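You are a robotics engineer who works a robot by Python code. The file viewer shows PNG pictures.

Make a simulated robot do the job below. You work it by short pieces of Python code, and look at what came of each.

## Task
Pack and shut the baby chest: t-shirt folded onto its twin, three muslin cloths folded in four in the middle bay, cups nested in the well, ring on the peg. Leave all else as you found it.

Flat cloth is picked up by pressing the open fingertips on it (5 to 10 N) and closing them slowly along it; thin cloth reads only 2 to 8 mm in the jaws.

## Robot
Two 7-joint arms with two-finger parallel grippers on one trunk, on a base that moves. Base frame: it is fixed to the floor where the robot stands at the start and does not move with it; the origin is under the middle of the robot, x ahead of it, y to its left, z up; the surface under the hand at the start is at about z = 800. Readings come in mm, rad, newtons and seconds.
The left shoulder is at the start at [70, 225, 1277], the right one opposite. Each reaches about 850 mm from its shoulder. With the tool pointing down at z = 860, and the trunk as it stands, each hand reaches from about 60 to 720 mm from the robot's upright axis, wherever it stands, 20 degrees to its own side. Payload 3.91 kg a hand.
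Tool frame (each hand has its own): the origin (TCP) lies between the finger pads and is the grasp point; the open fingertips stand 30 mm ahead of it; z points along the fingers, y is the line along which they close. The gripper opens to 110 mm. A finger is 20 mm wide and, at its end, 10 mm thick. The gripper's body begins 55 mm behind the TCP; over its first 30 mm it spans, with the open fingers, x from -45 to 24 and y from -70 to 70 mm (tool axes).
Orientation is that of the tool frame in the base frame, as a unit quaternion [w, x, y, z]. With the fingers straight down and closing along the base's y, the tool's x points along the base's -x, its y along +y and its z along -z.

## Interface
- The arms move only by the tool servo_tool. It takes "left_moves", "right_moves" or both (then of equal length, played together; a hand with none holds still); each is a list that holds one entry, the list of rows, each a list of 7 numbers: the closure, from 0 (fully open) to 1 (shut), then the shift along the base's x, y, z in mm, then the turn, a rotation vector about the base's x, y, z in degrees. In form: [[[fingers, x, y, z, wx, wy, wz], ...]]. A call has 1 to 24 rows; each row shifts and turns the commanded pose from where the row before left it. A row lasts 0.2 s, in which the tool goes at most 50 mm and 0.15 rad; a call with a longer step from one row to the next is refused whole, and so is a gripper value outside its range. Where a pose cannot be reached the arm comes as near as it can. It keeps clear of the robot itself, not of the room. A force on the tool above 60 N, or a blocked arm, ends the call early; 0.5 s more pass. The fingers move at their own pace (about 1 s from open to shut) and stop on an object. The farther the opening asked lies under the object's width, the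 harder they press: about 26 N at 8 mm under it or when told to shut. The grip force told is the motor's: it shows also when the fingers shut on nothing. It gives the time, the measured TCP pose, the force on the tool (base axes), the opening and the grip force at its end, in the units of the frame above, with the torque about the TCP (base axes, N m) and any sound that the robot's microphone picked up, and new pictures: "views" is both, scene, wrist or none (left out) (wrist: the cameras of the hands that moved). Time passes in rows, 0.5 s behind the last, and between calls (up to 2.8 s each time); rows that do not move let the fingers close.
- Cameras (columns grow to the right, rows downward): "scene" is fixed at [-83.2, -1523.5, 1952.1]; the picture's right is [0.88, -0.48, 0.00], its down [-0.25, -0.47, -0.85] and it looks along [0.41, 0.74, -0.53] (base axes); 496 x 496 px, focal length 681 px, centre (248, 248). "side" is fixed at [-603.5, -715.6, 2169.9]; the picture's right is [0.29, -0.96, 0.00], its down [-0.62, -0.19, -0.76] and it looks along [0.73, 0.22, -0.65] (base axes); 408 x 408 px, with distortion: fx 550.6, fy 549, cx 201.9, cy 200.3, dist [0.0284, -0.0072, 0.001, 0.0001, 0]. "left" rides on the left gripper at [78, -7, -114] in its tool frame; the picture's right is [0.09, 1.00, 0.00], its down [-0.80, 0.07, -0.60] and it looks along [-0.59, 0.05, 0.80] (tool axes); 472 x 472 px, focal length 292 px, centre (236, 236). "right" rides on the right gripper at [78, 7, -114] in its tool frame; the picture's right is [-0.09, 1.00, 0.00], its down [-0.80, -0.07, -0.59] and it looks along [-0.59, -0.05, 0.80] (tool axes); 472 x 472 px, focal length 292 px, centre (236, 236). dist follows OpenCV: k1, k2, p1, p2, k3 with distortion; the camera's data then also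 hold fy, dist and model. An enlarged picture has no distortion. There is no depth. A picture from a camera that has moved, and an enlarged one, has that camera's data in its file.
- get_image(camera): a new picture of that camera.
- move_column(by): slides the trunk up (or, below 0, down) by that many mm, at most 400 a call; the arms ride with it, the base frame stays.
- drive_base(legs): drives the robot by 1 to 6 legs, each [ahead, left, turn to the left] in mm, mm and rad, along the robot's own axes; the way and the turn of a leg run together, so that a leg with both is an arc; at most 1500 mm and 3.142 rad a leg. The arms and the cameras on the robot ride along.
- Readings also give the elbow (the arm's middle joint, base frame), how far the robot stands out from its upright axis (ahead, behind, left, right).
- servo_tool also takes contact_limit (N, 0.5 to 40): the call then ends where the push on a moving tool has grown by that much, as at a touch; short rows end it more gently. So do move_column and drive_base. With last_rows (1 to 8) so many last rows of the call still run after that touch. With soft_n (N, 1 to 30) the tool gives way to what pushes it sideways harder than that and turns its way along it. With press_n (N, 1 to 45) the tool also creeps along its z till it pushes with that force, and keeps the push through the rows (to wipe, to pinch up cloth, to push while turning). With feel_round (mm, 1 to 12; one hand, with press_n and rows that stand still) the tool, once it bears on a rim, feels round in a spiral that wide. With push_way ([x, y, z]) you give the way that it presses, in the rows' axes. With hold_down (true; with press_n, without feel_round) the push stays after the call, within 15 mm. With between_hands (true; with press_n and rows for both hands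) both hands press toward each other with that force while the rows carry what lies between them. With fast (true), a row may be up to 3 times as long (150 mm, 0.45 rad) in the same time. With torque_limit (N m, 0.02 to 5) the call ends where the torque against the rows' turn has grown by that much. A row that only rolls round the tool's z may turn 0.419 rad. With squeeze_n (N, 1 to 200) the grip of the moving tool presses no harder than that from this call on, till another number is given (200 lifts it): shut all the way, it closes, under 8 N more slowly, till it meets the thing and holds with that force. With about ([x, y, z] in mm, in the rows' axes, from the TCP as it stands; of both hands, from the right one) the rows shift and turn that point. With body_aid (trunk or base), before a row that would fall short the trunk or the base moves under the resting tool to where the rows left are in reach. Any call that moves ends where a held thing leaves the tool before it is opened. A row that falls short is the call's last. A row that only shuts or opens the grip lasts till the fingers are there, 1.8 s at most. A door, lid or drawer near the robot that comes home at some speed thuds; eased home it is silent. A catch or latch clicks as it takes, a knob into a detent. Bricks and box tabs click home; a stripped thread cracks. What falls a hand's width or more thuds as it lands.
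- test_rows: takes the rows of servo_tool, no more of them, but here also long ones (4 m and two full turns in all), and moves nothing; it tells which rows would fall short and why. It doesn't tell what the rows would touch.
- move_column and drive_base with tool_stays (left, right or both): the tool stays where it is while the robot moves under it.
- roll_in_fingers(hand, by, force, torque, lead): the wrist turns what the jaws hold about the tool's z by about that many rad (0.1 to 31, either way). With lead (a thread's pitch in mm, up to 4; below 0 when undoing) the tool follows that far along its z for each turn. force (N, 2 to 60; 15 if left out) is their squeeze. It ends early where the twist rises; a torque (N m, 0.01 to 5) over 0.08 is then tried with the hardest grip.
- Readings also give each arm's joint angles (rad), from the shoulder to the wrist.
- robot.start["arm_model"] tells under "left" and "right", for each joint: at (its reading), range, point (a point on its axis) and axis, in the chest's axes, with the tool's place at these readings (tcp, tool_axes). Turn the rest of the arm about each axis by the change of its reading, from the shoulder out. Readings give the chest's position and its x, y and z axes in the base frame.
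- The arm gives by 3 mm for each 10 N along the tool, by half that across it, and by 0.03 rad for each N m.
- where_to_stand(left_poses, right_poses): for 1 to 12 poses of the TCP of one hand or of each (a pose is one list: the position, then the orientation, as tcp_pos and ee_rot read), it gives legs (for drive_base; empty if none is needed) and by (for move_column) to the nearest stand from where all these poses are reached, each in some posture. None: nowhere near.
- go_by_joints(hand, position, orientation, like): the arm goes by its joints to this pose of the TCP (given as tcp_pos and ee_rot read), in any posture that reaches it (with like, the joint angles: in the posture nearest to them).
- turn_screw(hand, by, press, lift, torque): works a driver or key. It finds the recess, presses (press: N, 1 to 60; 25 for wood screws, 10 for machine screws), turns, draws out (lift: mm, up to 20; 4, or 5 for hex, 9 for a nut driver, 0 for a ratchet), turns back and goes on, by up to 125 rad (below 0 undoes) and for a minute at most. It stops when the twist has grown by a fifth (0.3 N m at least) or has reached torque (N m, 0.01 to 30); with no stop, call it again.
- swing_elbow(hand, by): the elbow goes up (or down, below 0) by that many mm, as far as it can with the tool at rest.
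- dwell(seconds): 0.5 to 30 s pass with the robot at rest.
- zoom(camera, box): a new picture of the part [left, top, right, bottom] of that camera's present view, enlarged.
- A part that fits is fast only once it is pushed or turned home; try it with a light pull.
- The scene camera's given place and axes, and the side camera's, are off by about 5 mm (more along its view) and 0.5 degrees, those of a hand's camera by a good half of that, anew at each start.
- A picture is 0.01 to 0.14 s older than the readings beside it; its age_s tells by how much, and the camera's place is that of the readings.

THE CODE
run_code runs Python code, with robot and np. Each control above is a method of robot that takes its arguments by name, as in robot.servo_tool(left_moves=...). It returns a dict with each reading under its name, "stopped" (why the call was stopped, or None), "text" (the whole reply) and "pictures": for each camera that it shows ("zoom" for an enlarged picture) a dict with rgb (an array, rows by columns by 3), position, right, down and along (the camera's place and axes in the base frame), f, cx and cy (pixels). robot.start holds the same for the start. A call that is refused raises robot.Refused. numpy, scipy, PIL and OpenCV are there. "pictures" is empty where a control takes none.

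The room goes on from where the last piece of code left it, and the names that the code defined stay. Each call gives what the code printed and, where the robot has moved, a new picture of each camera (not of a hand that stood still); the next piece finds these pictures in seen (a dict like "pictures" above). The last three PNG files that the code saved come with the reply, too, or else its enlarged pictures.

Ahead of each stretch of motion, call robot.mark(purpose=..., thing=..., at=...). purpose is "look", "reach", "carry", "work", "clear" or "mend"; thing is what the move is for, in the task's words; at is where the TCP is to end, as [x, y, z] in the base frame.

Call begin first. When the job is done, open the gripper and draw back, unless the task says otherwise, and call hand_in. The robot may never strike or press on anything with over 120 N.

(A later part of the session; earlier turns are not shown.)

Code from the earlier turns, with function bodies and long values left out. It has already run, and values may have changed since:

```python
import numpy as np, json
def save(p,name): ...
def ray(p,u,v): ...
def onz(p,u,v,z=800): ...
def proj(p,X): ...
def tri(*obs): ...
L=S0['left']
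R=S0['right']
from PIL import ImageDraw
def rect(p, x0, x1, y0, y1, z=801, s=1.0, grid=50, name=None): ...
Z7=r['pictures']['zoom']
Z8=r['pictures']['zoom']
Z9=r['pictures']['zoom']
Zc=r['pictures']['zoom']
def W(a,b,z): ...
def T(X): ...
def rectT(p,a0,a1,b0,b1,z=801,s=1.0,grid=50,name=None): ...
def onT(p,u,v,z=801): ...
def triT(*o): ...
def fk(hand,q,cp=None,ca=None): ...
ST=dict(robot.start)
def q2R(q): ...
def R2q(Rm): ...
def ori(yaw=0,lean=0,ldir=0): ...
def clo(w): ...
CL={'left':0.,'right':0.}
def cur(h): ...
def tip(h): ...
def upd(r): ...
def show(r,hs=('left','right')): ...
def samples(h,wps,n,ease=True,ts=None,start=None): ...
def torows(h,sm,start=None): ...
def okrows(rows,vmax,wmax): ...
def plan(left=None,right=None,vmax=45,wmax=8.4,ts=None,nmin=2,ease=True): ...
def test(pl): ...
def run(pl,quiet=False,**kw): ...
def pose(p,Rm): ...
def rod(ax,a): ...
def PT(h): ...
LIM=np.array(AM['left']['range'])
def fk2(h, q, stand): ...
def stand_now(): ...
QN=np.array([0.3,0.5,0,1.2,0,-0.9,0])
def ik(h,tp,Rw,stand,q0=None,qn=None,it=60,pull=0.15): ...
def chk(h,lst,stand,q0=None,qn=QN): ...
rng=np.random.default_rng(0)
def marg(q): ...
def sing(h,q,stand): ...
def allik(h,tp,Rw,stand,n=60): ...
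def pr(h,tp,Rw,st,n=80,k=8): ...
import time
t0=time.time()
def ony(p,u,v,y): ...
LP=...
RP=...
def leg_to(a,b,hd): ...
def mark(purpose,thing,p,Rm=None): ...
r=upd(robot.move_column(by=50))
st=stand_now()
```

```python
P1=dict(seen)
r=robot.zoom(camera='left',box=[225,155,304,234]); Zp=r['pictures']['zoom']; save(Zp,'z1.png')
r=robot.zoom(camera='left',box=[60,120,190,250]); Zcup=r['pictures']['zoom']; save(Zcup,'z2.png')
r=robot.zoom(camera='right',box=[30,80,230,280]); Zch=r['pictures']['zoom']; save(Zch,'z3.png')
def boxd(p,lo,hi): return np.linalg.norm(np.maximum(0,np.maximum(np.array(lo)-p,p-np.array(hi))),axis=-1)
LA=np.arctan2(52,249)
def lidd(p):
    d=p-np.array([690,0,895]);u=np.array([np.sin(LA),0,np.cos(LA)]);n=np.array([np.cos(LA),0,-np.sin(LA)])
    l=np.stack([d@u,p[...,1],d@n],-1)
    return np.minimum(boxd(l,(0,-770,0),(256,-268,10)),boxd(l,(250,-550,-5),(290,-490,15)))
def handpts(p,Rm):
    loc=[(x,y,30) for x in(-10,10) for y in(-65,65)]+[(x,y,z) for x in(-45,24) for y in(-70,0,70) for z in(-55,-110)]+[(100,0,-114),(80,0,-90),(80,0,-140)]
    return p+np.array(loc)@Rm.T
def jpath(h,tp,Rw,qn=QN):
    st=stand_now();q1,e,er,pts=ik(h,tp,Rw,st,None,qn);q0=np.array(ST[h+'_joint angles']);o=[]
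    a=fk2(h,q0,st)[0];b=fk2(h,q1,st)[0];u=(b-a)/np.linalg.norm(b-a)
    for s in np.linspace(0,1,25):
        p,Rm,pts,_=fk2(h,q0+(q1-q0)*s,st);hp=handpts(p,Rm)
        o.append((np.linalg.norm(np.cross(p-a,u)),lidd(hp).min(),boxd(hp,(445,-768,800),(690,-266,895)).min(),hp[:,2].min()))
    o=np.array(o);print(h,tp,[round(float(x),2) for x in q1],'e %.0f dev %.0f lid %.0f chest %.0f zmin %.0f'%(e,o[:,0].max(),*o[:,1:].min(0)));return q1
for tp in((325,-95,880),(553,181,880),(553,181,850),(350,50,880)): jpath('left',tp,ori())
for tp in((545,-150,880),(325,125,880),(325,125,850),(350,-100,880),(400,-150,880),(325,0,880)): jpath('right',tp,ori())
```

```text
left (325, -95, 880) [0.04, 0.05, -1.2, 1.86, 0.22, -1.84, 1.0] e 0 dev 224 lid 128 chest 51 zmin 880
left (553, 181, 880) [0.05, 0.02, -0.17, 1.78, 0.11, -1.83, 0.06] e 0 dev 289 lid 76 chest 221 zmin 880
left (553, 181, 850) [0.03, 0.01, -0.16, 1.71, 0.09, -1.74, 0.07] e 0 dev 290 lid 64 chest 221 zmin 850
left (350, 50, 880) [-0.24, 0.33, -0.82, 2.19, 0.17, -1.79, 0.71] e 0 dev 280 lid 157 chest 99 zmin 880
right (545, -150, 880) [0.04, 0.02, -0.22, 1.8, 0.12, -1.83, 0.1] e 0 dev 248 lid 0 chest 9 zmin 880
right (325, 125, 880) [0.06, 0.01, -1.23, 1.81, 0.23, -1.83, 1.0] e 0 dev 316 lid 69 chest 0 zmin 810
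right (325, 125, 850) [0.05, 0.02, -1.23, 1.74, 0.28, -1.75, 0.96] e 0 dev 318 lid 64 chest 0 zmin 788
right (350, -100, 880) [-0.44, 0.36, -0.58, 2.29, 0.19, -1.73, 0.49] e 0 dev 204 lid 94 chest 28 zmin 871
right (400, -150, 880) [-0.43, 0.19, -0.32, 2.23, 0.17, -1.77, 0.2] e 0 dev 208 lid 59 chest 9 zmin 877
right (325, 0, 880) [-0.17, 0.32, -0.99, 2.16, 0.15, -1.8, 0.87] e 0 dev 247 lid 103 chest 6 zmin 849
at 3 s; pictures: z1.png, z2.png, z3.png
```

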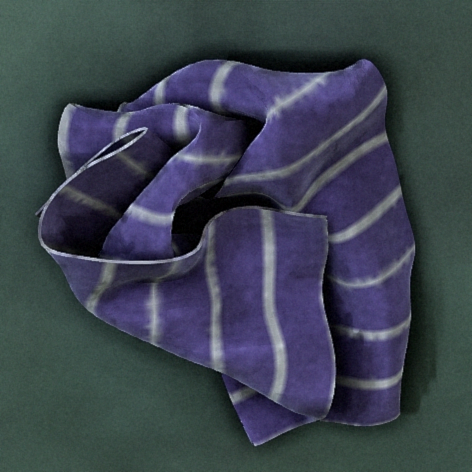

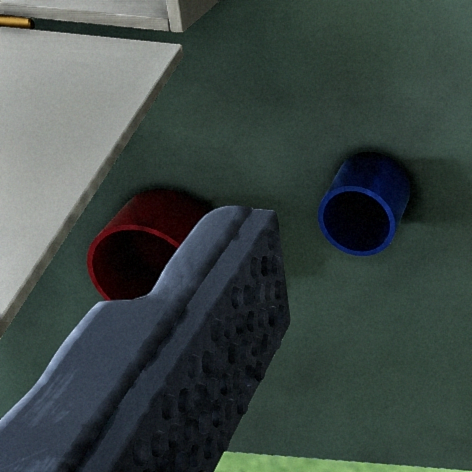

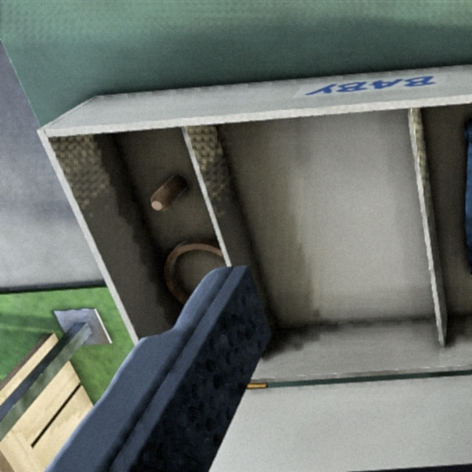

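```python
def testw(**kw):
    pl={}
    for h,wps in kw.items():
        pl[h]=torows(h,[(W(*w[0])-30*w[1][:,2],w[1],0.) for w in wps])
    r=robot.test_rows(**{h+'_moves':[v] for h,v in pl.items()});print(r['text']);return r
Lw=[((330,-100,850),ori()),((325,-105,800),ori()),((325,-60,850),ori(0,10,90)),((325,-25,815),ori(0,25,90)),((400,100,880),ori(0,10,90)),((553,181,850),ori()),((553,181,800),ori()),((553,80,900),ori(0,10,-90)),((553,-10,815),ori(0,20,-90))]
Rw_=[((545,-160,900),ori()),((553,-163,800),ori()),((553,-60,900),ori(0,10,90)),((553,28,815),ori(0,20,90)),((500,50,880),ori()),((325,125,850),ori()),((325,125,800),ori()),((325,80,850),ori(0,10,-90)),((325,45,815),ori(0,25,-90))]
r=testw(left=Lw);print({k:v for k,v in r.items() if k!='text'})
testw(right=Rw_)
testw(left=Lw[5:]);testw(right=Rw_[5:])
testw(left=Lw[5:],right=Rw_[5:])
# self-motion family at the present and at lower poses
st=stand_now()
pr('right',(545,-160,900),ori(),st,n=150,k=16)
pr('left',(553,181,900),ori(),st,n=150,k=16)
```

```text
left hand would fall short: row 1, 2, 3, 4, 5, 6 (row 1: joint 5, 7 at its end (1 is at the shoulder); short by 380.0 mm and 0.0 rad; another posture of the arm reaches the last pose; with body_aid the robot looks for a place from which the rows are in reach)
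{'stopped': None, 'left hand would fall short': 'row 1, 2, 3, 4, 5, 6 (row 1: joint 5, 7 at its end (1 is at the shoulder); short by 380.0 mm and 0.0 rad; another posture of the arm reaches the last pose; with body_aid the robot looks for a place from which the rows are in reach)', 'pictures': {}}
right hand would fall short: row 1, 2, 3, 4, 5, 6, 7, 8, 9 (row 1: joint 1, 2 at its end (1 is at the shoulder); short by 47.0 mm and 0.0 rad; another posture of the arm reaches the last pose; with body_aid the robot looks for a place from which the rows are in reach)
every row is in reach
right hand would fall short: row 1, 2, 3, 4 (row 1: joint 4, 5 at its end (1 is at the shoulder); short by 547.0 mm and 0.0 rad; another posture of the arm reaches the last pose; with body_aid the robot looks for a place from which the rows are in reach)
right hand would fall short: row 1, 2, 3, 4 (row 1: joint 4, 5 at its end (1 is at the shoulder); short by 547.0 mm and 0.0 rad; another posture of the arm reaches the last pose; with body_aid the robot looks for a place from which the rows are in reach)
right (545, -160, 900) 21
    [0.04, -0.0, -0.16, 1.84, 0.02, -1.88, 0.14] m 0.12 s 0.47 elb [ 200.7 -214.7 1028. ]
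    [0.04, -0.06, -0.09, 1.84, -0.17, -1.89, 0.25] m 0.12 s 0.47 elb [ 199.4 -199.6 1028.5]
    [0.06, 0.07, -0.26, 1.84, 0.27, -1.89, -0.01] m 0.12 s 0.46 elb [ 206.4 -234.2 1029.1]
    [0.06, 0.08, -0.27, 1.84, 0.3, -1.89, -0.03] m 0.12 s 0.46 elb [ 207.4 -236.7 1029.4]
    [0.07, 0.09, -0.28, 1.83, 0.35, -1.89, -0.05] m 0.11 s 0.46 elb [ 208.9 -239.9 1029.8]
    [0.08, 0.12, -0.32, 1.83, 0.43, -1.9, -0.1] m 0.11 s 0.45 elb [ 212.2 -246.2 1030.8]
    [0.04, -0.14, 0.01, 1.83, -0.43, -1.9, 0.41] m 0.11 s 0.45 elb [ 201.8 -177.5 1030.9]
    [0.11, 0.17, -0.39, 1.81, 0.61, -1.92, -0.2] m 0.09 s 0.43 elb [ 221.1 -259.8 1033.9]
    [0.12, 0.18, -0.41, 1.81, 0.66, -1.92, -0.23] m 0.08 s 0.43 elb [ 223.7 -263.1 1034.9]
    [0.14, 0.19, -0.43, 1.8, 0.71, -1.93, -0.26] m 0.08 s 0.42 elb [ 226.9 -267.1 1036.1]
    [0.08, -0.25, 0.16, 1.79, -0.79, -1.94, 0.61] m 0.06 s 0.42 elb [ 212.7 -145.9 1038.4]
    [0.16, 0.22, -0.47, 1.79, 0.8, -1.94, -0.31] m 0.06 s 0.41 elb [ 232.7 -273.7 1038.5]
    [0.19, 0.25, -0.53, 1.78, 0.91, -1.97, -0.37] m 0.04 s 0.40 elb [ 240.7 -282.1 1042.2]
    [0.22, 0.28, -0.58, 1.76, 1.01, -1.99, -0.43] m 0.02 s 0.38 elb [ 249.  -289.9 1046.3]
    [0.13, -0.34, 0.27, 1.76, -1.03, -1.99, 0.75] m 0.01 s 0.39 elb [ 224.8 -123.  1047.3]
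    [1.12, 0.7, -1.41, 1.67, -1.47, -0.35, 2.5] m 0.00 s 0.46 elb [ 388.1 -396.7 1225.2]
    [1.19, 0.71, -1.5, 1.68, -1.42, -0.31, 2.51] m 0.05 s 0.46 elb [ 392.8 -397.7 1238.2]
    [1.25, 0.71, -1.58, 1.69, -1.38, -0.27, 2.53] m 0.09 s 0.46 elb [ 397.1 -397.9 1250.4]
    [1.52, 0.67, -1.94, 1.73, -1.17, -0.11, 2.63] m 0.29 s 0.46 elb [ 415.4 -388.7 1306.2]
    [1.67, 0.6, -2.15, 1.76, -1.04, -0.02, 2.7] m 0.30 s 0.46 elb [ 425.1 -374.6 1340.5]
    [1.81, 0.51, -2.37, 1.78, -0.87, 0.07, 2.79] m 0.20 s 0.46 elb [ 433.8 -350.9 1377. ]
left (553, 181, 900) 30
    [0.06, 0.0, -0.15, 1.82, 0.04, -1.88, 0.11] m 0.13 s 0.47 elb [ 207.7  230.1 1028.9]
    [0.07, 0.02, -0.16, 1.82, 0.09, -1.88, 0.08] m 0.12 s 0.47 elb [ 208.4  233.7 1028.9]
    [0.07, 0.03, -0.18, 1.82, 0.13, -1.88, 0.06] m 0.12 s 0.47 elb [ 209.   236.5 1029.1]
    [0.07, 0.05, -0.21, 1.82, 0.2, -1.89, 0.01] m 0.12 s 0.47 elb [ 210.6  242.1 1029.4]
    [0.06, -0.08, -0.04, 1.81, -0.26, -1.89, 0.28] m 0.12 s 0.47 elb [ 206.9  207.1 1029.8]
    [0.06, -0.1, -0.0, 1.81, -0.34, -1.89, 0.33] m 0.12 s 0.47 elb [ 207.7  200.6 1030.5]
    [0.09, 0.09, -0.26, 1.81, 0.35, -1.89, -0.07] m 0.12 s 0.46 elb [ 214.9  253.  1030.6]
    [0.07, -0.12, 0.01, 1.81, -0.37, -1.89, 0.35] m 0.11 s 0.46 elb [ 208.3  197.6 1030.9]
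    [0.09, 0.1, -0.28, 1.81, 0.38, -1.89, -0.09] m 0.11 s 0.46 elb [ 216.2  255.6 1031. ]
    [0.07, -0.12, 0.01, 1.81, -0.38, -1.89, 0.36] m 0.11 s 0.46 elb [ 208.4  197.1 1031. ]
    [0.11, 0.12, -0.31, 1.8, 0.46, -1.9, -0.14] m 0.11 s 0.45 elb [ 219.4  261.6 1032.1]
    [0.12, 0.14, -0.33, 1.8, 0.53, -1.91, -0.18] m 0.10 s 0.45 elb [ 222.2  266.2 1033.1]
    [0.08, -0.17, 0.08, 1.8, -0.54, -1.91, 0.45] m 0.10 s 0.45 elb [ 211.9  183.8 1033.4]
    [0.15, 0.18, -0.41, 1.78, 0.7, -1.93, -0.28] m 0.08 s 0.43 elb [ 231.5  279.  1036.7]
    [0.11, -0.25, 0.18, 1.77, -0.8, -1.94, 0.6] m 0.07 s 0.42 elb [ 220.9  162.2 1039.2]
    [0.2, 0.23, -0.49, 1.76, 0.88, -1.96, -0.39] m 0.05 s 0.40 elb [ 243.2  292.2 1041.9]
    [0.13, -0.28, 0.23, 1.75, -0.91, -1.96, 0.67] m 0.04 s 0.40 elb [ 226.1  152.4 1042.8]
    [0.14, -0.3, 0.25, 1.75, -0.95, -1.97, 0.69] m 0.04 s 0.40 elb [ 228.4  148.5 1044.4]
    [0.14, -0.3, 0.26, 1.74, -0.96, -1.97, 0.7] m 0.03 s 0.40 elb [ 228.9  147.6 1044.7]
    [0.15, -0.32, 0.28, 1.74, -1.01, -1.99, 0.72] m 0.02 s 0.39 elb [ 231.7  143.  1046.8]
    [0.18, -0.35, 0.33, 1.72, -1.1, -2.01, 0.77] m 0.00 s 0.38 elb [ 237.3  134.  1051.1]
    [1.13, 0.71, -1.42, 1.65, -1.46, -0.34, 2.46] m 0.01 s 0.45 elb [ 388.5  412.  1228. ]
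    [1.29, 0.71, -1.63, 1.67, -1.35, -0.23, 2.51] m 0.12 s 0.45 elb [ 399.5  412.9 1259.7]
    [1.3, 0.71, -1.65, 1.67, -1.34, -0.23, 2.52] m 0.13 s 0.45 elb [ 400.4  412.7 1262.3]
    [1.32, 0.71, -1.67, 1.68, -1.32, -0.22, 2.52] m 0.14 s 0.45 elb [ 401.5  412.4 1265.6]
    [1.36, 0.7, -1.73, 1.68, -1.29, -0.19, 2.54] m 0.17 s 0.45 elb [ 404.4  411.4 1274.4]
    [1.49, 0.68, -1.9, 1.7, -1.2, -0.11, 2.58] m 0.27 s 0.45 elb [ 412.7  406.1 1300.4]
    [1.49, 0.68, -1.91, 1.7, -1.19, -0.11, 2.59] m 0.27 s 0.45 elb [ 413.   405.7 1301.6]
    [1.66, 0.61, -2.15, 1.73, -1.04, -0.01, 2.67] m 0.34 s 0.45 elb [ 423.9  390.8 1339.6]
    [1.89, 0.43, -2.51, 1.78, -0.74, 0.14, 2.84] m 0.06 s 0.46 elb [ 437.5  345.8 1399.9]
at 3 s; pictures: scene, side
```

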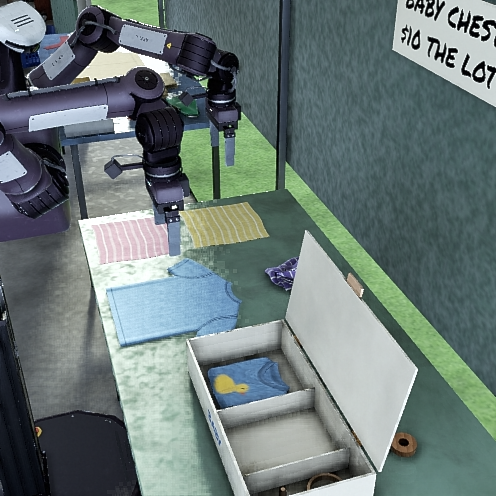

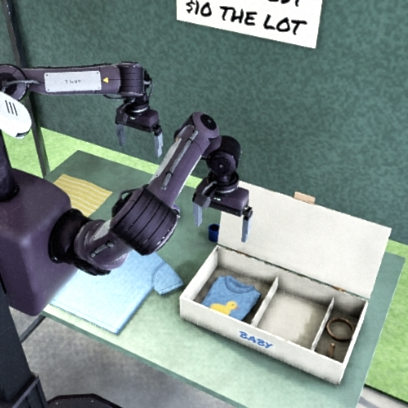

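```python
testw(left=Lw[5:]+[((553,-30,880),ori(0,10,-90))]+Lw[:4])
testw(left=Lw[5:]+[((553,-30,880),ori(0,10,-90)),((553,-163,800),ori()),((553,28,815),ori(0,20,90))])
def jp2(h,q0,q1,st):
    o=[];a=fk2(h,q0,st)[0];b=fk2(h,q1,st)[0];u=(b-a)/np.linalg.norm(b-a)
    for s in np.linspace(0,1,25):
        p,Rm,pts,_=fk2(h,q0+(q1-q0)*s,st);hp=handpts(p,Rm);t=np.clip((p-a)@u,0,np.linalg.norm(b-a))
        o.append((np.linalg.norm(p-a-t*u),lidd(hp).min(),boxd(hp,(445,-768,800),(690,-266,895)).min(),hp[:,2].min()))
    o=np.array(o);return np.r_[o[:,0].max(),o[:,1:].min(0)]
q0=np.array(ST['right_joint angles'])
for tp in((345,-45,950),(345,-120,960),(330,-150,960),(320,-200,970),(345,20,920)):
    o=[(jp2('right',q0,q,st),q) for q,pts in allik('right',tp,ori(),st,60)]
    o.sort(key=lambda x:x[0][0]);print(tp,len(o))
    for m,q in o[::max(1,len(o)//5)]:print('  ',m,[round(float(x),2) for x in q])
q0=np.array(ST['left_joint angles'])
for tp in((553,181,880),(500,250,900),(450,200,900)):
    o=[(jp2('left',q0,q,st),q) for q,pts in allik('left',tp,ori(),st,60)]
    o.sort(key=lambda x:x[0][0]);print(tp,len(o))
    for m,q in o[::max(1,len(o)//7)]:print('  ',m,[round(float(x),2) for x in q])
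```

```text
left hand would fall short: row 6, 7, 8 (row 6: joint 5, 7 at its end (1 is at the shoulder); short by 153.0 mm and 0.105 rad; another posture of the arm reaches the last pose; with body_aid the robot looks for a place from which the rows are in reach)
left hand would fall short: row 6 (row 6: the arm would meet the robot's body; short by 64.0 mm and 0.07 rad; another posture of the arm reaches the last pose; with body_aid the robot looks for a place from which the rows are in reach)
(345, -45, 950) 9
   [123.2 183.3 175.6 950. ] [2.03, 0.06, -2.27, 2.34, -0.78, -0.07, -2.63]
   [146.4 179.7 188.3 950. ] [2.12, -0.03, -2.33, 2.35, -0.65, -0.05, -2.59]
   [215.8 119.6  53.1 912.3] [-0.33, 0.18, -0.67, 2.36, -0.16, -2.0, 0.83]
   [224.7 104.6  65.5 918.5] [-0.23, 0.29, -0.78, 2.36, 0.08, -2.0, 0.75]
   [230.8  96.6  70.8 921.9] [-0.17, 0.34, -0.85, 2.36, 0.22, -2.0, 0.7]
   [236.2  90.   74.3 924.4] [-0.11, 0.38, -0.92, 2.36, 0.33, -2.0, 0.66]
   [236.9  89.2  74.7 924.7] [-0.1, 0.39, -0.93, 2.36, 0.35, -2.01, 0.66]
   [238.   87.9  75.5 925.2] [-0.09, 0.4, -0.94, 2.36, 0.37, -2.01, 0.65]
   [245.7 187.2 188.3 950. ] [2.46, -0.4, -2.5, 2.36, -0.14, 0.01, -2.41]
(345, -120, 960) 11
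   [ 93.  226.6  90.2 960. ] [1.46, 0.69, -1.82, 2.45, -1.43, -0.3, -2.96]
   [160.3 151.7  75.  942.1] [-0.62, -0.27, -0.16, 2.49, -0.79, -2.01, 0.71]
   [167.7 142.   82.3 942.7] [-0.6, -0.11, -0.23, 2.5, -0.57, -1.99, 0.66]
   [191.2 114.9  82.7 944.8] [-0.49, 0.25, -0.44, 2.51, -0.01, -1.97, 0.51]
   [211.4  97.8  82.4 946.9] [-0.35, 0.46, -0.63, 2.51, 0.37, -1.97, 0.41]
   [738.  334.  137.7 890.6] [2.97, 2.53, 2.32, 2.5, 0.67, -2.0, 0.33]
(330, -150, 960) 0
(320, -200, 970) 0
(345, 20, 920) 9
   [117.3 166.8 112.6 920. ] [1.58, 0.05, -2.0, 2.09, -1.19, -0.2, -2.71]
   [201.8 163.2 226.5 920.1] [2.2, -0.4, -2.37, 2.15, -0.41, 0.05, -2.39]
   [237.5 142.6   0.  856.8] [-0.32, -0.02, -0.68, 2.14, -0.58, -1.97, 1.2]
   [240.9 128.6   1.2 862. ] [-0.27, 0.05, -0.75, 2.15, -0.4, -1.95, 1.11]
   [243.6 120.4   8.3 865.5] [-0.23, 0.09, -0.8, 2.16, -0.29, -1.94, 1.06]
   [247.4 110.4  10.2 869.1] [-0.19, 0.14, -0.85, 2.16, -0.15, -1.94, 1.0]
   [257.7  87.8  29.2 878.5] [-0.07, 0.22, -1.0, 2.16, 0.16, -1.94, 0.86]
   [271.6  64.9  47.  888.2] [0.08, 0.28, -1.17, 2.15, 0.5, -1.96, 0.71]
   [286.4  47.3  61.4 895.9] [0.24, 0.31, -1.33, 2.13, 0.8, -2.0, 0.58]
(553, 181, 880) 11
   [ 51.3 218.8 281.5 880. ] [1.15, 0.7, -1.5, 1.62, -1.38, -0.33, 2.44]
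   [ 51.4 222.7 303.2 880. ] [1.35, 0.69, -1.78, 1.65, -1.23, -0.2, 2.52]
   [ 51.7 222.8 304.  880. ] [1.36, 0.69, -1.79, 1.65, -1.23, -0.19, 2.52]
   [ 55.7 224.4 313.  880. ] [1.45, 0.66, -1.92, 1.66, -1.16, -0.13, 2.56]
   [ 77.3 226.2 337.4 880. ] [1.8, 0.46, -2.45, 1.73, -0.78, 0.1, 2.79]
   [263.6  71.8 253.4 880. ] [0.23, 0.25, -0.57, 1.67, 1.11, -1.94, -0.55]
   [274.2  75.4 239.5 880. ] [0.16, 0.18, -0.44, 1.72, 0.84, -1.88, -0.39]
   [280.6  69.3 231.9 880. ] [0.11, 0.14, -0.36, 1.74, 0.64, -1.86, -0.27]
   [290.6  70.9 223.1 880. ] [0.06, 0.06, -0.23, 1.77, 0.27, -1.83, -0.04]
   [295.7  93.7 222.5 880. ] [0.07, -0.15, 0.08, 1.75, -0.59, -1.85, 0.5]
   [297.1  87.1 219.4 880. ] [0.05, -0.06, -0.05, 1.77, -0.24, -1.83, 0.29]
(500, 250, 900) 10
   [ 64.3 225.4 304.1 900. ] [1.06, 1.0, -1.4, 1.88, -1.4, -0.34, 2.41]
   [ 67.5 224.5 296.9 900. ] [0.99, 0.99, -1.31, 1.88, -1.44, -0.36, 2.4]
   [ 70.9 223.7 290.6 899.8] [0.94, 0.98, -1.24, 1.87, -1.47, -0.39, 2.39]
   [ 77.6 229.9 359.2 900. ] [1.58, 0.95, -2.05, 1.93, -1.12, -0.16, 2.52]
   [252.3 213.  324.2 900. ] [-1.1, 2.57, 0.4, 1.99, -0.61, 0.06, 2.77]
   [272.9 100.9 228.9 900. ] [-0.05, 0.3, -0.27, 1.97, 0.81, -1.95, -0.48]
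   [305.5 117.6 214.9 900. ] [-0.12, 0.05, -0.01, 2.01, 0.16, -1.89, -0.14]
   [312.8 127.2 214.4 900. ] [-0.12, -0.03, 0.08, 2.01, -0.07, -1.89, -0.02]
   [316.4 137.5 215.4 900. ] [-0.11, -0.09, 0.14, 2.01, -0.22, -1.89, 0.06]
   [318.  140.9 216.4 900. ] [-0.1, -0.12, 0.17, 2.0, -0.31, -1.9, 0.11]
(450, 200, 900) 14
   [ 60.1 227.  300.4 900. ] [1.14, 0.93, -1.56, 2.06, -1.39, -0.38, 2.66]
   [ 60.3 225.9 288.8 900. ] [1.03, 0.93, -1.43, 2.05, -1.45, -0.42, 2.64]
   [ 71.7 228.5 327.2 900. ] [1.39, 0.91, -1.86, 2.08, -1.24, -0.3, 2.71]
   [ 98.9 229.9 357.  900. ] [1.74, 0.78, -2.29, 2.11, -0.99, -0.18, 2.8]
   [300.   93.1 191.  900. ] [-0.21, 0.28, -0.35, 2.14, 0.6, -1.9, -0.17]
   [310.2 103.2 187.3 900. ] [-0.24, 0.21, -0.28, 2.15, 0.44, -1.88, -0.09]
   [348.6 137.3 184.9 900. ] [-0.28, -0.15, 0.05, 2.15, -0.42, -1.88, 0.32]
at 3 s; pictures: scene, side
```

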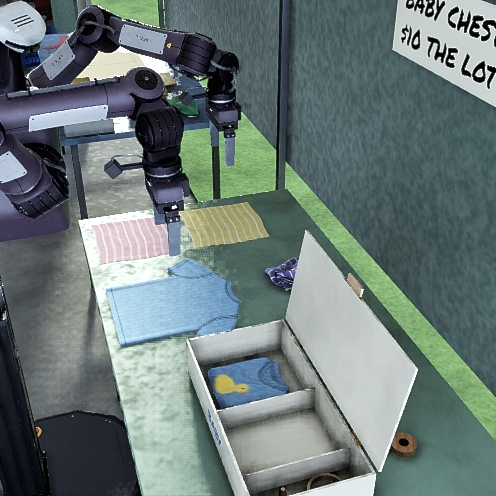

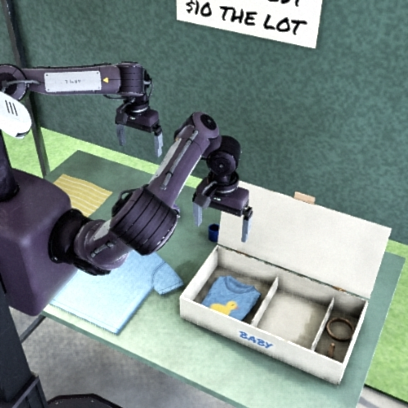

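```python
tp=(345,-105,945)
q1,e,er,pts=ik('right',tp,ori(),st,np.array([-0.55,0.05,-0.35,2.4,-0.3,-1.95,0.6]),None,pull=0)
m=jp2('right',np.array(ST['right_joint angles']),q1,st);print([round(float(x),2) for x in q1],e,m)
if e<1 and m[0]<200 and m[1]>100:
    mark('reach','t-shirt',(325,125,800))
    ps=pose(tp,ori())
    try:
        r=upd(robot.go_by_joints(hand='right',position=ps[:3],orientation=ps[3:],like=[float(x) for x in q1]));show(r)
    except robot.Refused as ex: print('refused',ex)
```

```text
[-0.54, 0.1, -0.37, 2.46, -0.32, -1.93, 0.67] 2.3437142008433856e-13 [180.3 130.5  73.  926.8]
refused it found no way there; nothing moved
at 3 s; pictures: scene, side
```

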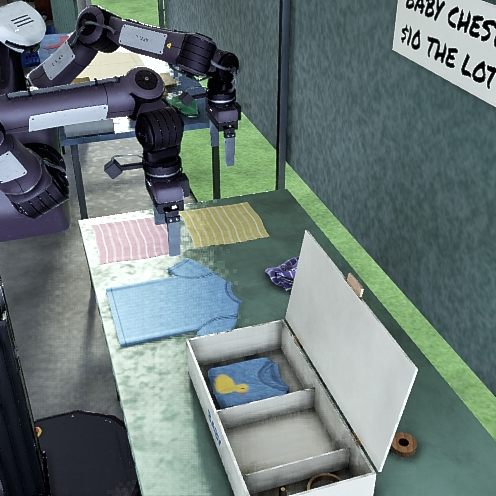

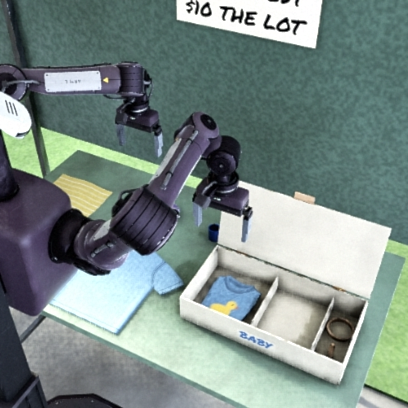

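```python
mark('reach','t-shirt',(553,181,800))
pl=plan(left=[((570,120,1000),ori(),clo(70)),((553,181,835),ori(),clo(38))]);t=test(pl)
if 'every row' in t['text']:
    r=run(pl)
```

```text
13 rows: every row is in reach
t 6.7 stopped None
left tip [550.7 182.9 835.7] F [ 0.3 -0.6  1.1] w 38.2 gf 0.0 q [1.45, 0.62, -2.07, 1.62, -1.0, -0.13, 2.56] elb [ 422.3  389.4 1287. ]
["left joints allow a turn about the tool's z of: [5.76, -0.524]"]
at 7 s; pictures: scene, left, side
```

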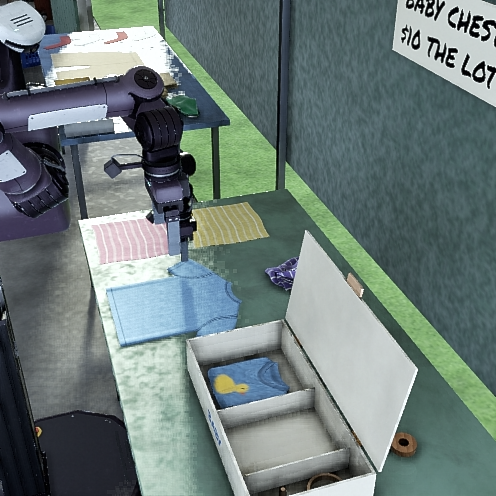

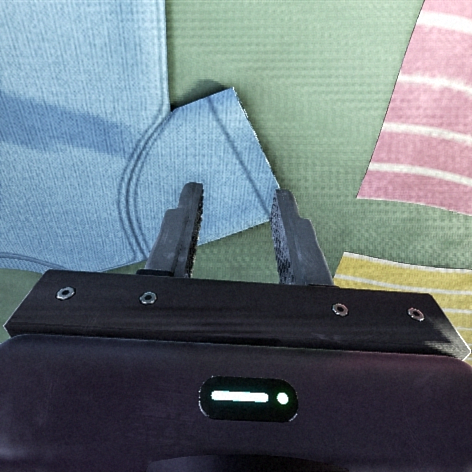

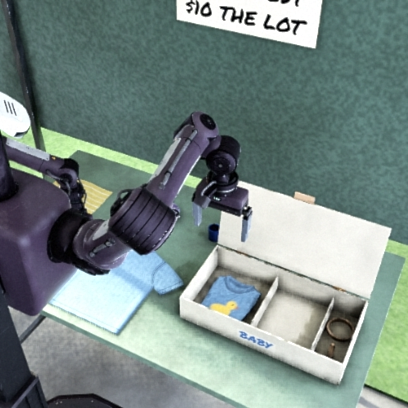

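```python
P2=dict(seen);st=stand_now();print(st)
mark('reach','t-shirt',(325,125,800))
done=False
for tp,qq in(((360,-105,935),[-0.45,0.25,-0.45,2.4,0.0,-1.92,0.6]),((380,-120,935),[-0.4,0.3,-0.45,2.35,0.1,-1.92,0.45]),((365,-60,935),[-0.25,0.3,-0.75,2.3,0.1,-1.95,0.7]),((400,-100,935),[-0.3,0.2,-0.5,2.25,0.1,-1.95,0.5])):
    q1,e,er,pts=ik('right',tp,ori(),st,np.array(qq),None,pull=0)
    m=jp2('right',np.array(ST['right_joint angles']),q1,st);print(tp,[round(float(x),2) for x in q1],round(e),m)
    if e<1 and m[1]>60 and m[2]>40:
        ps=pose(tp,ori())
        try:
            r=upd(robot.go_by_joints(hand='right',position=ps[:3],orientation=ps[3:],like=[float(x) for x in q1]));show(r);done=True;break
        except robot.Refused as ex: print('refused',ex)
```

```text
(np.float64(98.8510705616548), np.float64(7.1011160260020425), np.float64(-0.012169855763239888), 1327.2)
(360, -105, 935) [-0.44, 0.23, -0.47, 2.4, -0.02, -1.91, 0.54] 0 [193.2 104.2  65.9 921.4]
t 11.7 stopped None
left tip [550.8 183.5 836.1] F [1.2 1.2 0.3] w 38.2 gf 0.1 q [1.45, 0.62, -2.07, 1.62, -1.0, -0.13, 2.56] elb [ 422.3  389.4 1287. ]
right tip [ 360.6 -104.8  934.4] F [ 1.5  0.3 -0.4] w 109.9 gf 0.1 q [-0.45, 0.25, -0.49, 2.42, -0.02, -1.9, 0.56] elb [  61.  -285.8 1055. ]
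[]
at 12 s; pictures: scene, right, side
```

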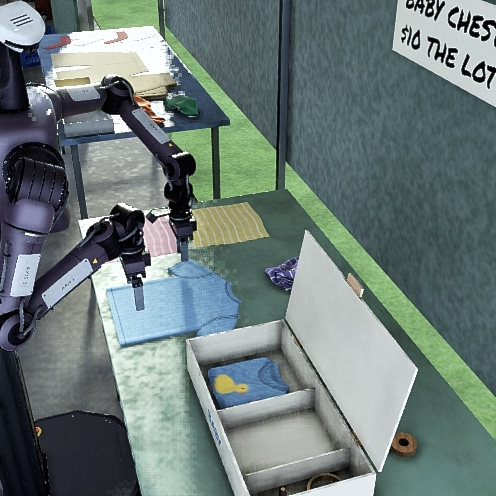

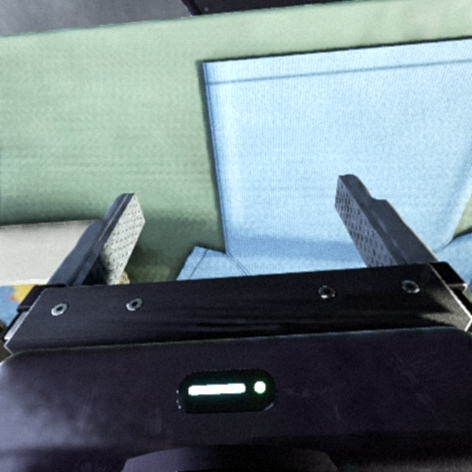

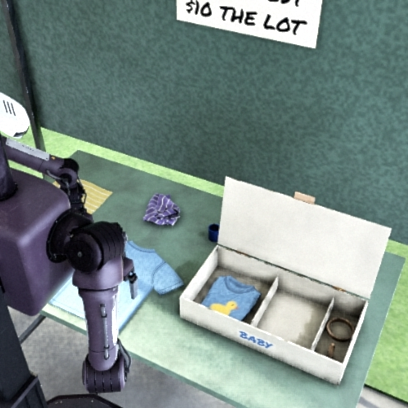

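```python
P3=dict(seen)
print('sleeve corners',triT((P2['left'],235,87),(L,324,96),(P1['left'],385,13)),triT((P2['left'],272,221),(L,328,143),(P1['left'],394,68)))
print('hem R',triT((P3['right'],203,61),(R,379,58)),onT(P3['right'],203,61,805))
pl=plan(right=[((335,60,865),ori(),clo(50)),((322,122,835),ori(),clo(34))]);t=test(pl)
if 'every row' in t['text']:
    r=run(pl,views='wrist')
    def draw(I,pts,a1,b1,s,col=(255,0,0)):
        d=ImageDraw.Draw(I)
        for p in pts: x=(b1-p[1])*s;y=(a1-p[0])*s;d.ellipse([x-3,y-3,x+3,y+3],outline=col,width=2)
    rectT(P2['left'],440,660,60,280,z=806,s=3,grid=20,name='m1.png')
    rectT(r['pictures']['right'],240,440,20,240,z=806,s=3,grid=20,name='m2.png')
```

```text
sleeve corners (array([501.3, 179.3, 807. ]), [0.9, 2.2, 1.4]) (array([570.7, 211.6, 830.8]), [4.3, 4.5, 4.6])
hem R (array([ 308.4, -128. ,  793.6]), [0.2, 0.2]) [ 307.1 -126.8  805. ]
8 rows: every row is in reach
t 13.8 stopped None
right tip [321.6 122.6 835.3] F [ 0.3 -0.8  0. ] w 33.8 gf 0.1 q [-0.01, 0.02, -1.15, 1.73, -0.04, -1.71, 1.2] elb [ 175.2 -207.  1027. ]
["right joints allow a turn about the tool's z of: [2.793, -1.047]"]
at 14 s; pictures: scene, right, side, m1.png, m2.png
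```

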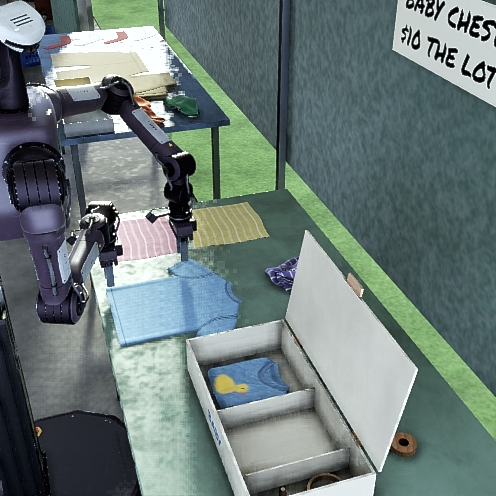

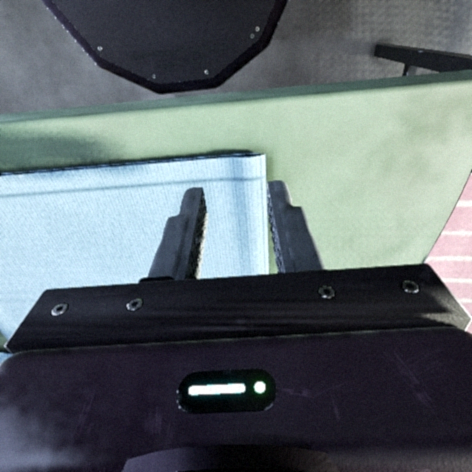

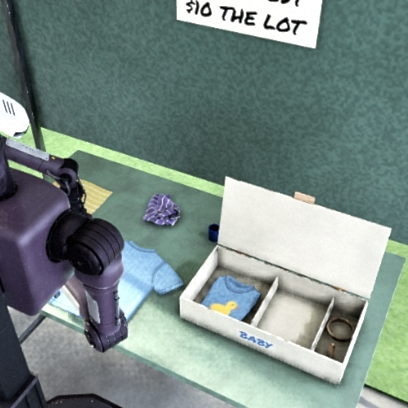

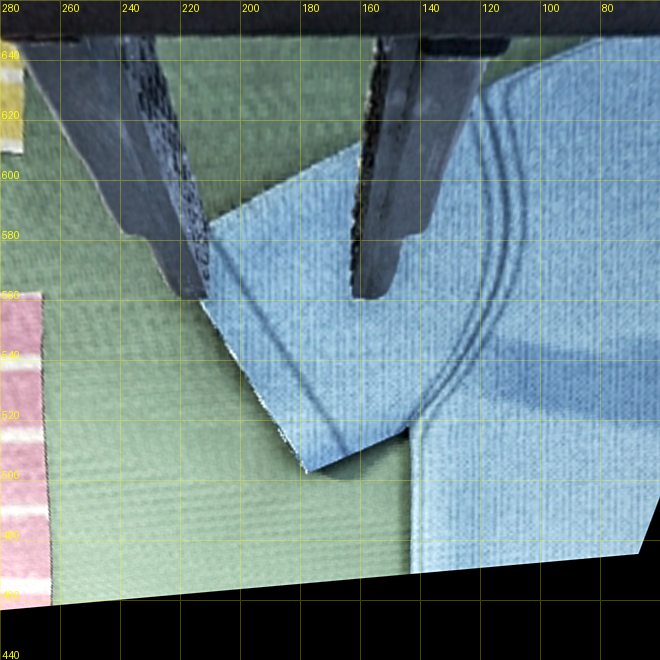

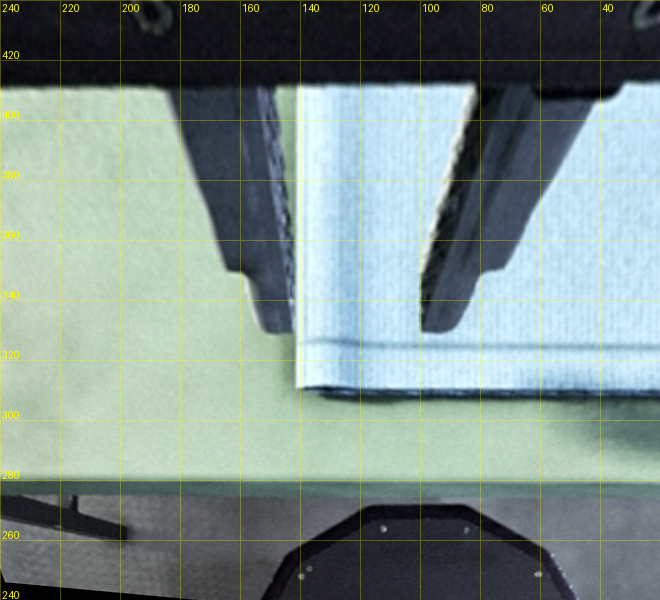

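```python
mark('reach','t-shirt',(560,183,800))
pl=plan(left=[((560,183,808),ori(),clo(38))],right=[((326,119,808),ori(),clo(34))],vmax=14)
r=run(pl)
def still(hs,n): return {h:[[CL[h],0,0,0,0,0,0]]*n for h in hs}
r=run(still(('left','right'),4),press_n=8)
```

```text
t 15.9 stopped None
left tip [559.9 182.  807.7] F [-0.2  1.   0.5] w 38.2 gf 0.1 q [1.39, 0.56, -2.08, 1.51, -0.95, -0.12, 2.52] elb [ 426.8  376.  1269. ]
right tip [326.1 118.3 808.4] F [0.1 1.1 0.2] w 33.8 gf 0.1 q [-0.02, 0.04, -1.14, 1.68, -0.04, -1.63, 1.18] elb [ 174.3 -213.2 1026. ]
["left joints allow a turn about the tool's z of: [5.76, -0.698]", "right joints allow a turn about the tool's z of: [2.967, -1.745]"]
t 16.9 stopped None
left tip [559.6 182.3 802.2] F [-0.9  1.  10. ] w 38.2 gf 0.1 q [1.37, 0.56, -2.08, 1.49, -0.95, -0.12, 2.51] elb [ 427.2  373.  1265. ]
right tip [325.7 118.5 802. ] F [-0.9 -0.3  8.3] w 33.8 gf 0.4 q [-0.01, 0.03, -1.14, 1.65, -0.04, -1.61, 1.18] elb [ 176.1 -211.9 1027. ]
["left joints allow a turn about the tool's z of: [5.76, -0.698]", "right joints allow a turn about the tool's z of: [2.793, -2.793]"]
at 17 s; pictures: scene, right, left, side
```

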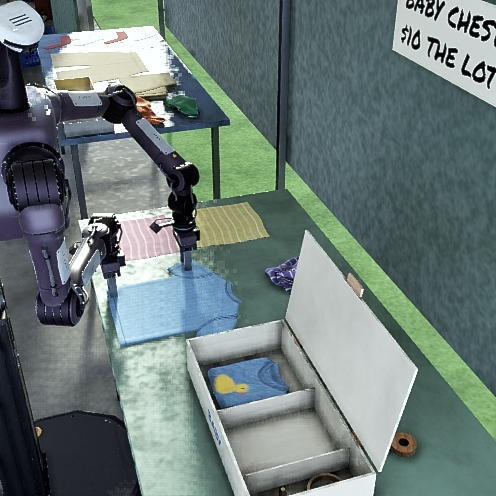

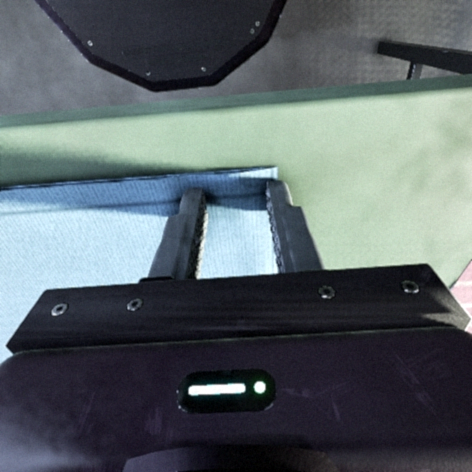

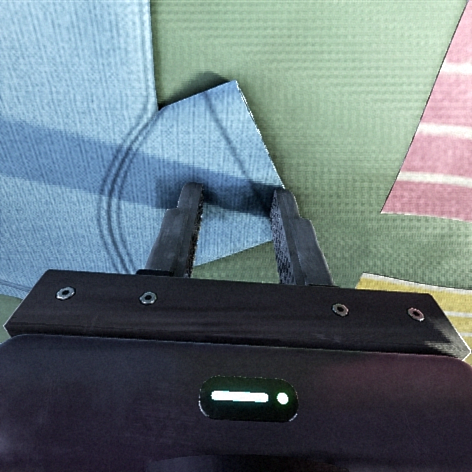

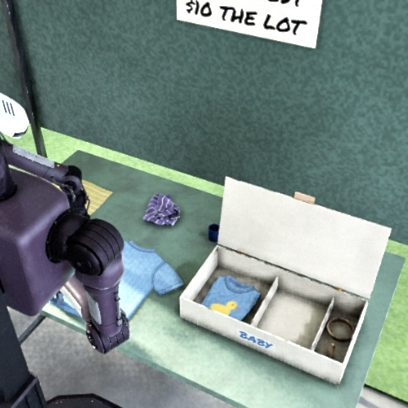

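```python
def pinchrows(h,w0,dirT,frac=1.0,wend=3):
    ws=list(np.linspace(w0,14,5)[1:])+[0,0,0];rows=[];wp=w0;d=W(*dirT,0)
    for i,w in enumerate(ws):
        we=max(w,wend);s=(wp-we)/2*frac;wp=we
        rows.append([clo(w),*map(float,d*s),0,0,0])
    return rows
r=run({'left':pinchrows('left',38,(0,-1)),'right':pinchrows('right',34,(0,-1))},press_n=8)
r1=robot.zoom(camera='left',box=[140,80,340,280]);save(r1['pictures']['zoom'],'z1.png')
r1=robot.zoom(camera='right',box=[140,80,340,280]);save(r1['pictures']['zoom'],'z2.png')
```

```text
t 18.5 stopped None
left tip [560.5 166.1 802.3] F [0.9 3.4 7.7] w 4.6 gf 5.8 q [1.36, 0.51, -2.06, 1.47, -0.97, -0.13, 2.54] elb [ 433.2  361.9 1262. ]
right tip [326.4 105.2 802.1] F [1.4 2.6 6.5] w 4.8 gf 6.7 q [-0.03, 0.07, -1.12, 1.7, -0.04, -1.61, 1.16] elb [ 169.9 -223.1 1026. ]
["left joints allow a turn about the tool's z of: [5.76, -0.698]", "right joints allow a turn about the tool's z of: [2.967, -5.236]"]
at 19 s; pictures: scene, right, left, side, z1.png, z2.png
```

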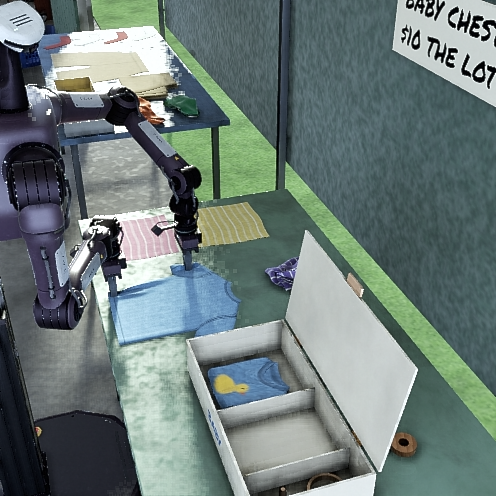

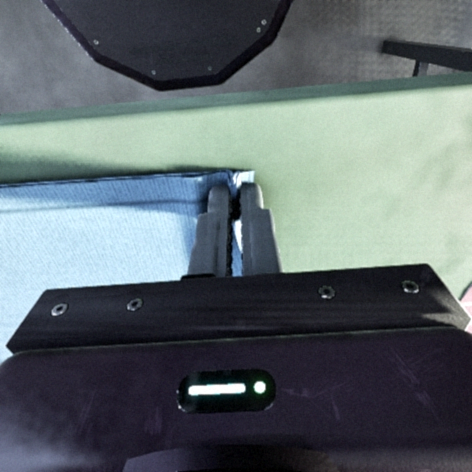

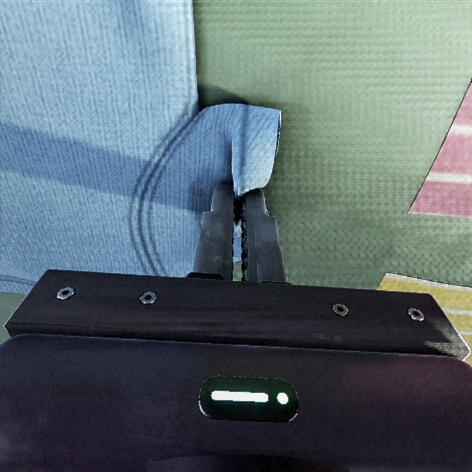

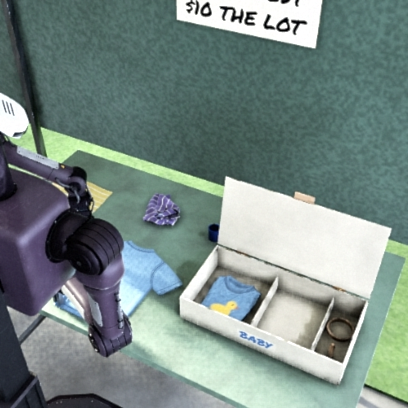

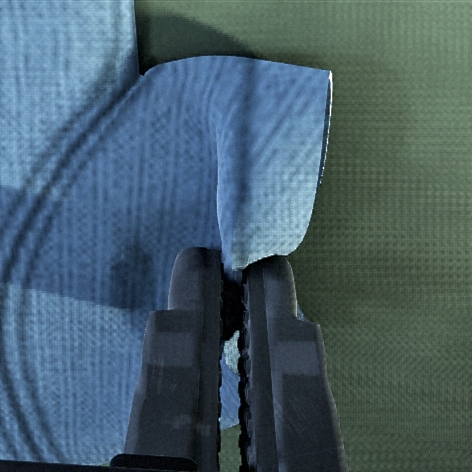

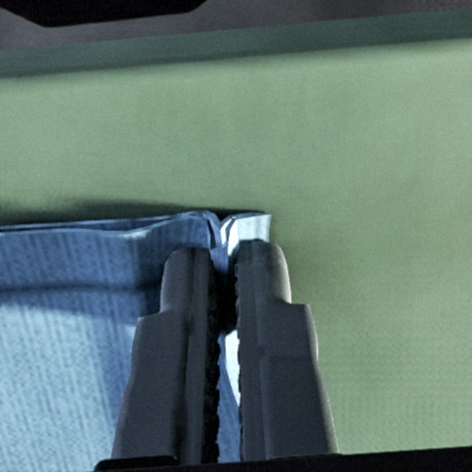

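```python
mark('work','t-shirt',(560,-2,822))
def arc(p0,p1,h,lean,ldir,yaw=0,n=6,c=1.0,lean0=0):
    p0=np.array(p0,float);p1=np.array(p1,float);o=[]
    for k in range(1,n+1):
        f=k/n;s=(1-np.cos(np.pi*f))/2;s=0.6*s+0.4*f
        p=p0+(p1-p0)*s;p[2]=p0[2]+(p1[2]-p0[2])*f+h*np.sin(np.pi*f)**0.9
        o.append((tuple(p),ori(yaw,lean0+(lean-lean0)*f,ldir),c))
    return o
ts=np.arange(1,7)/6
pl=plan(left=arc(tip('left'),(560,-2,822),58,22,-90),right=arc(tip('right'),(326,45,818),20,25,-90),vmax=26,ts=ts);t=test(pl)
if 'every row' in t['text']:
    r=run(pl)
    r1=robot.zoom(camera='scene',box=[90,230,260,400]);save(r1['pictures']['zoom'],'z1.png')
```

```text
11 rows: left hand would fall short: row 11 (row 11: the arm would meet the robot's body; short by 8.0 mm and 0.017 rad; the last pose is in reach with the trunk moved by -50.0 mm; with body_aid the robot looks for a place from which the rows are in reach)
at 19 s; pictures: scene, side
```

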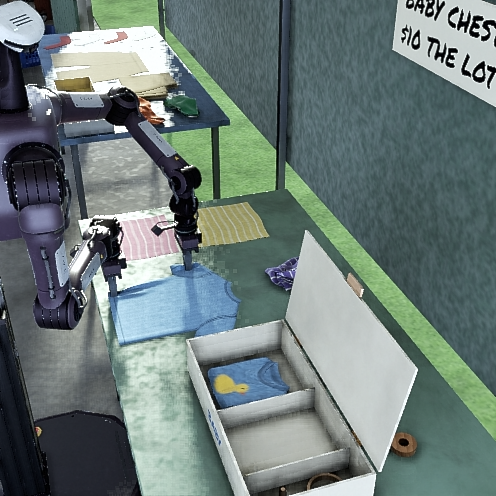

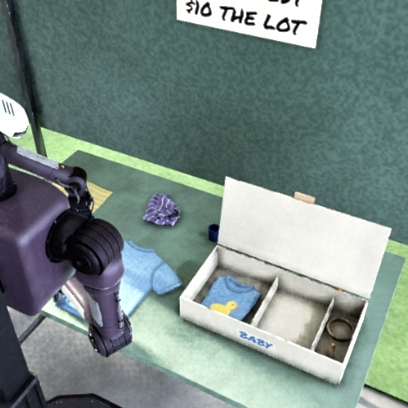

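```python
pl=plan(left=arc(tip('left'),(560,-2,822),58,14,-90),right=arc(tip('right'),(326,45,818),20,25,-90),vmax=26,ts=ts);t=test(pl)
if 'every row' in t['text']:
    r=run(pl)
    r1=robot.zoom(camera='scene',box=[90,230,260,400]);save(r1['pictures']['zoom'],'z1.png')
```

```text
11 rows: every row is in reach
t 21.9 stopped None
left tip [559.8  -3.6 818.3] F [-0.1  1.4 -0.4] w 4.3 gf 5.3 q [1.3, -0.19, -2.03, 0.94, -1.31, -0.08, 2.77] elb [ 448.8  156.5 1239. ]
right tip [326.1  42.3 813.8] F [0.2 0.2 0.5] w 4.6 gf 5.8 q [-0.67, -0.1, -0.37, 2.01, -0.43, -1.28, 0.64] elb [   2.6 -183.3 1080. ]
["left joints allow a turn about the tool's z of: [2.269, -0.349]", "right joints allow a turn about the tool's z of: [0.0, -6.109]"]
at 22 s; pictures: scene, right, left, side, z1.png
```

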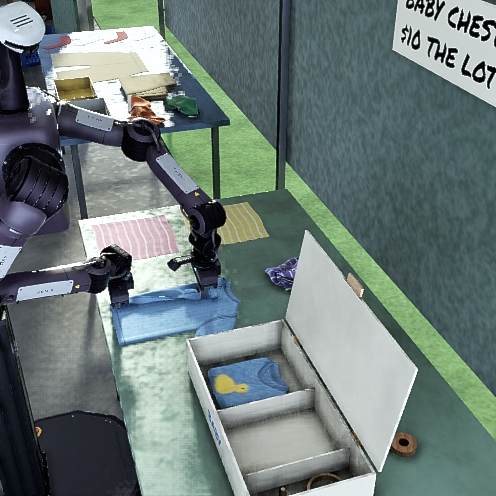

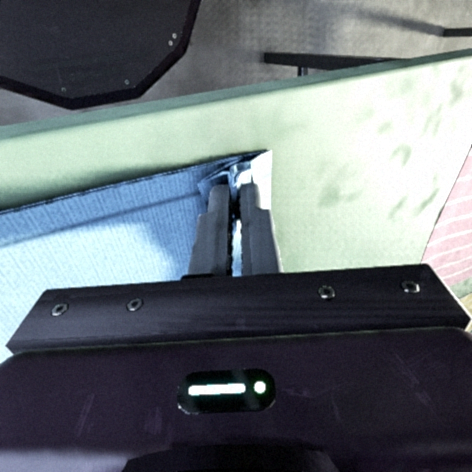

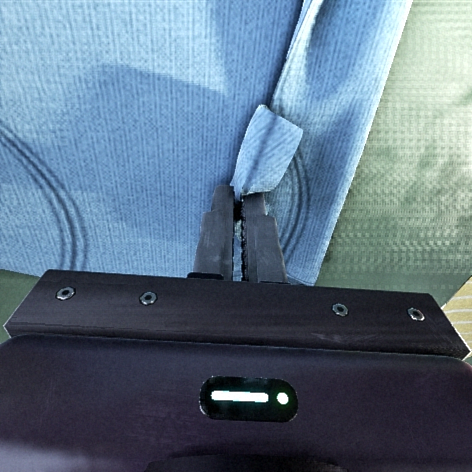

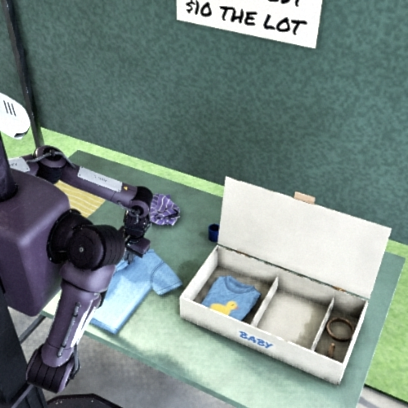

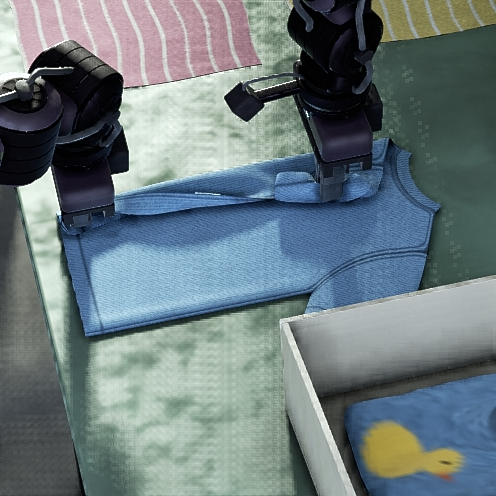

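```python
Zs=r1['pictures']['zoom']
rectT(Zs,280,700,-230,160,z=806,s=2,grid=20,name='m1.png')
rectT(seen['left'],400,700,-150,150,z=806,s=2.5,grid=20,name='m2.png')
rectT(seen['right'],260,440,-100,140,z=806,s=3,grid=20,name='m3.png')
```

```text
at 22 s; pictures: m1.png, m2.png, m3.png
```

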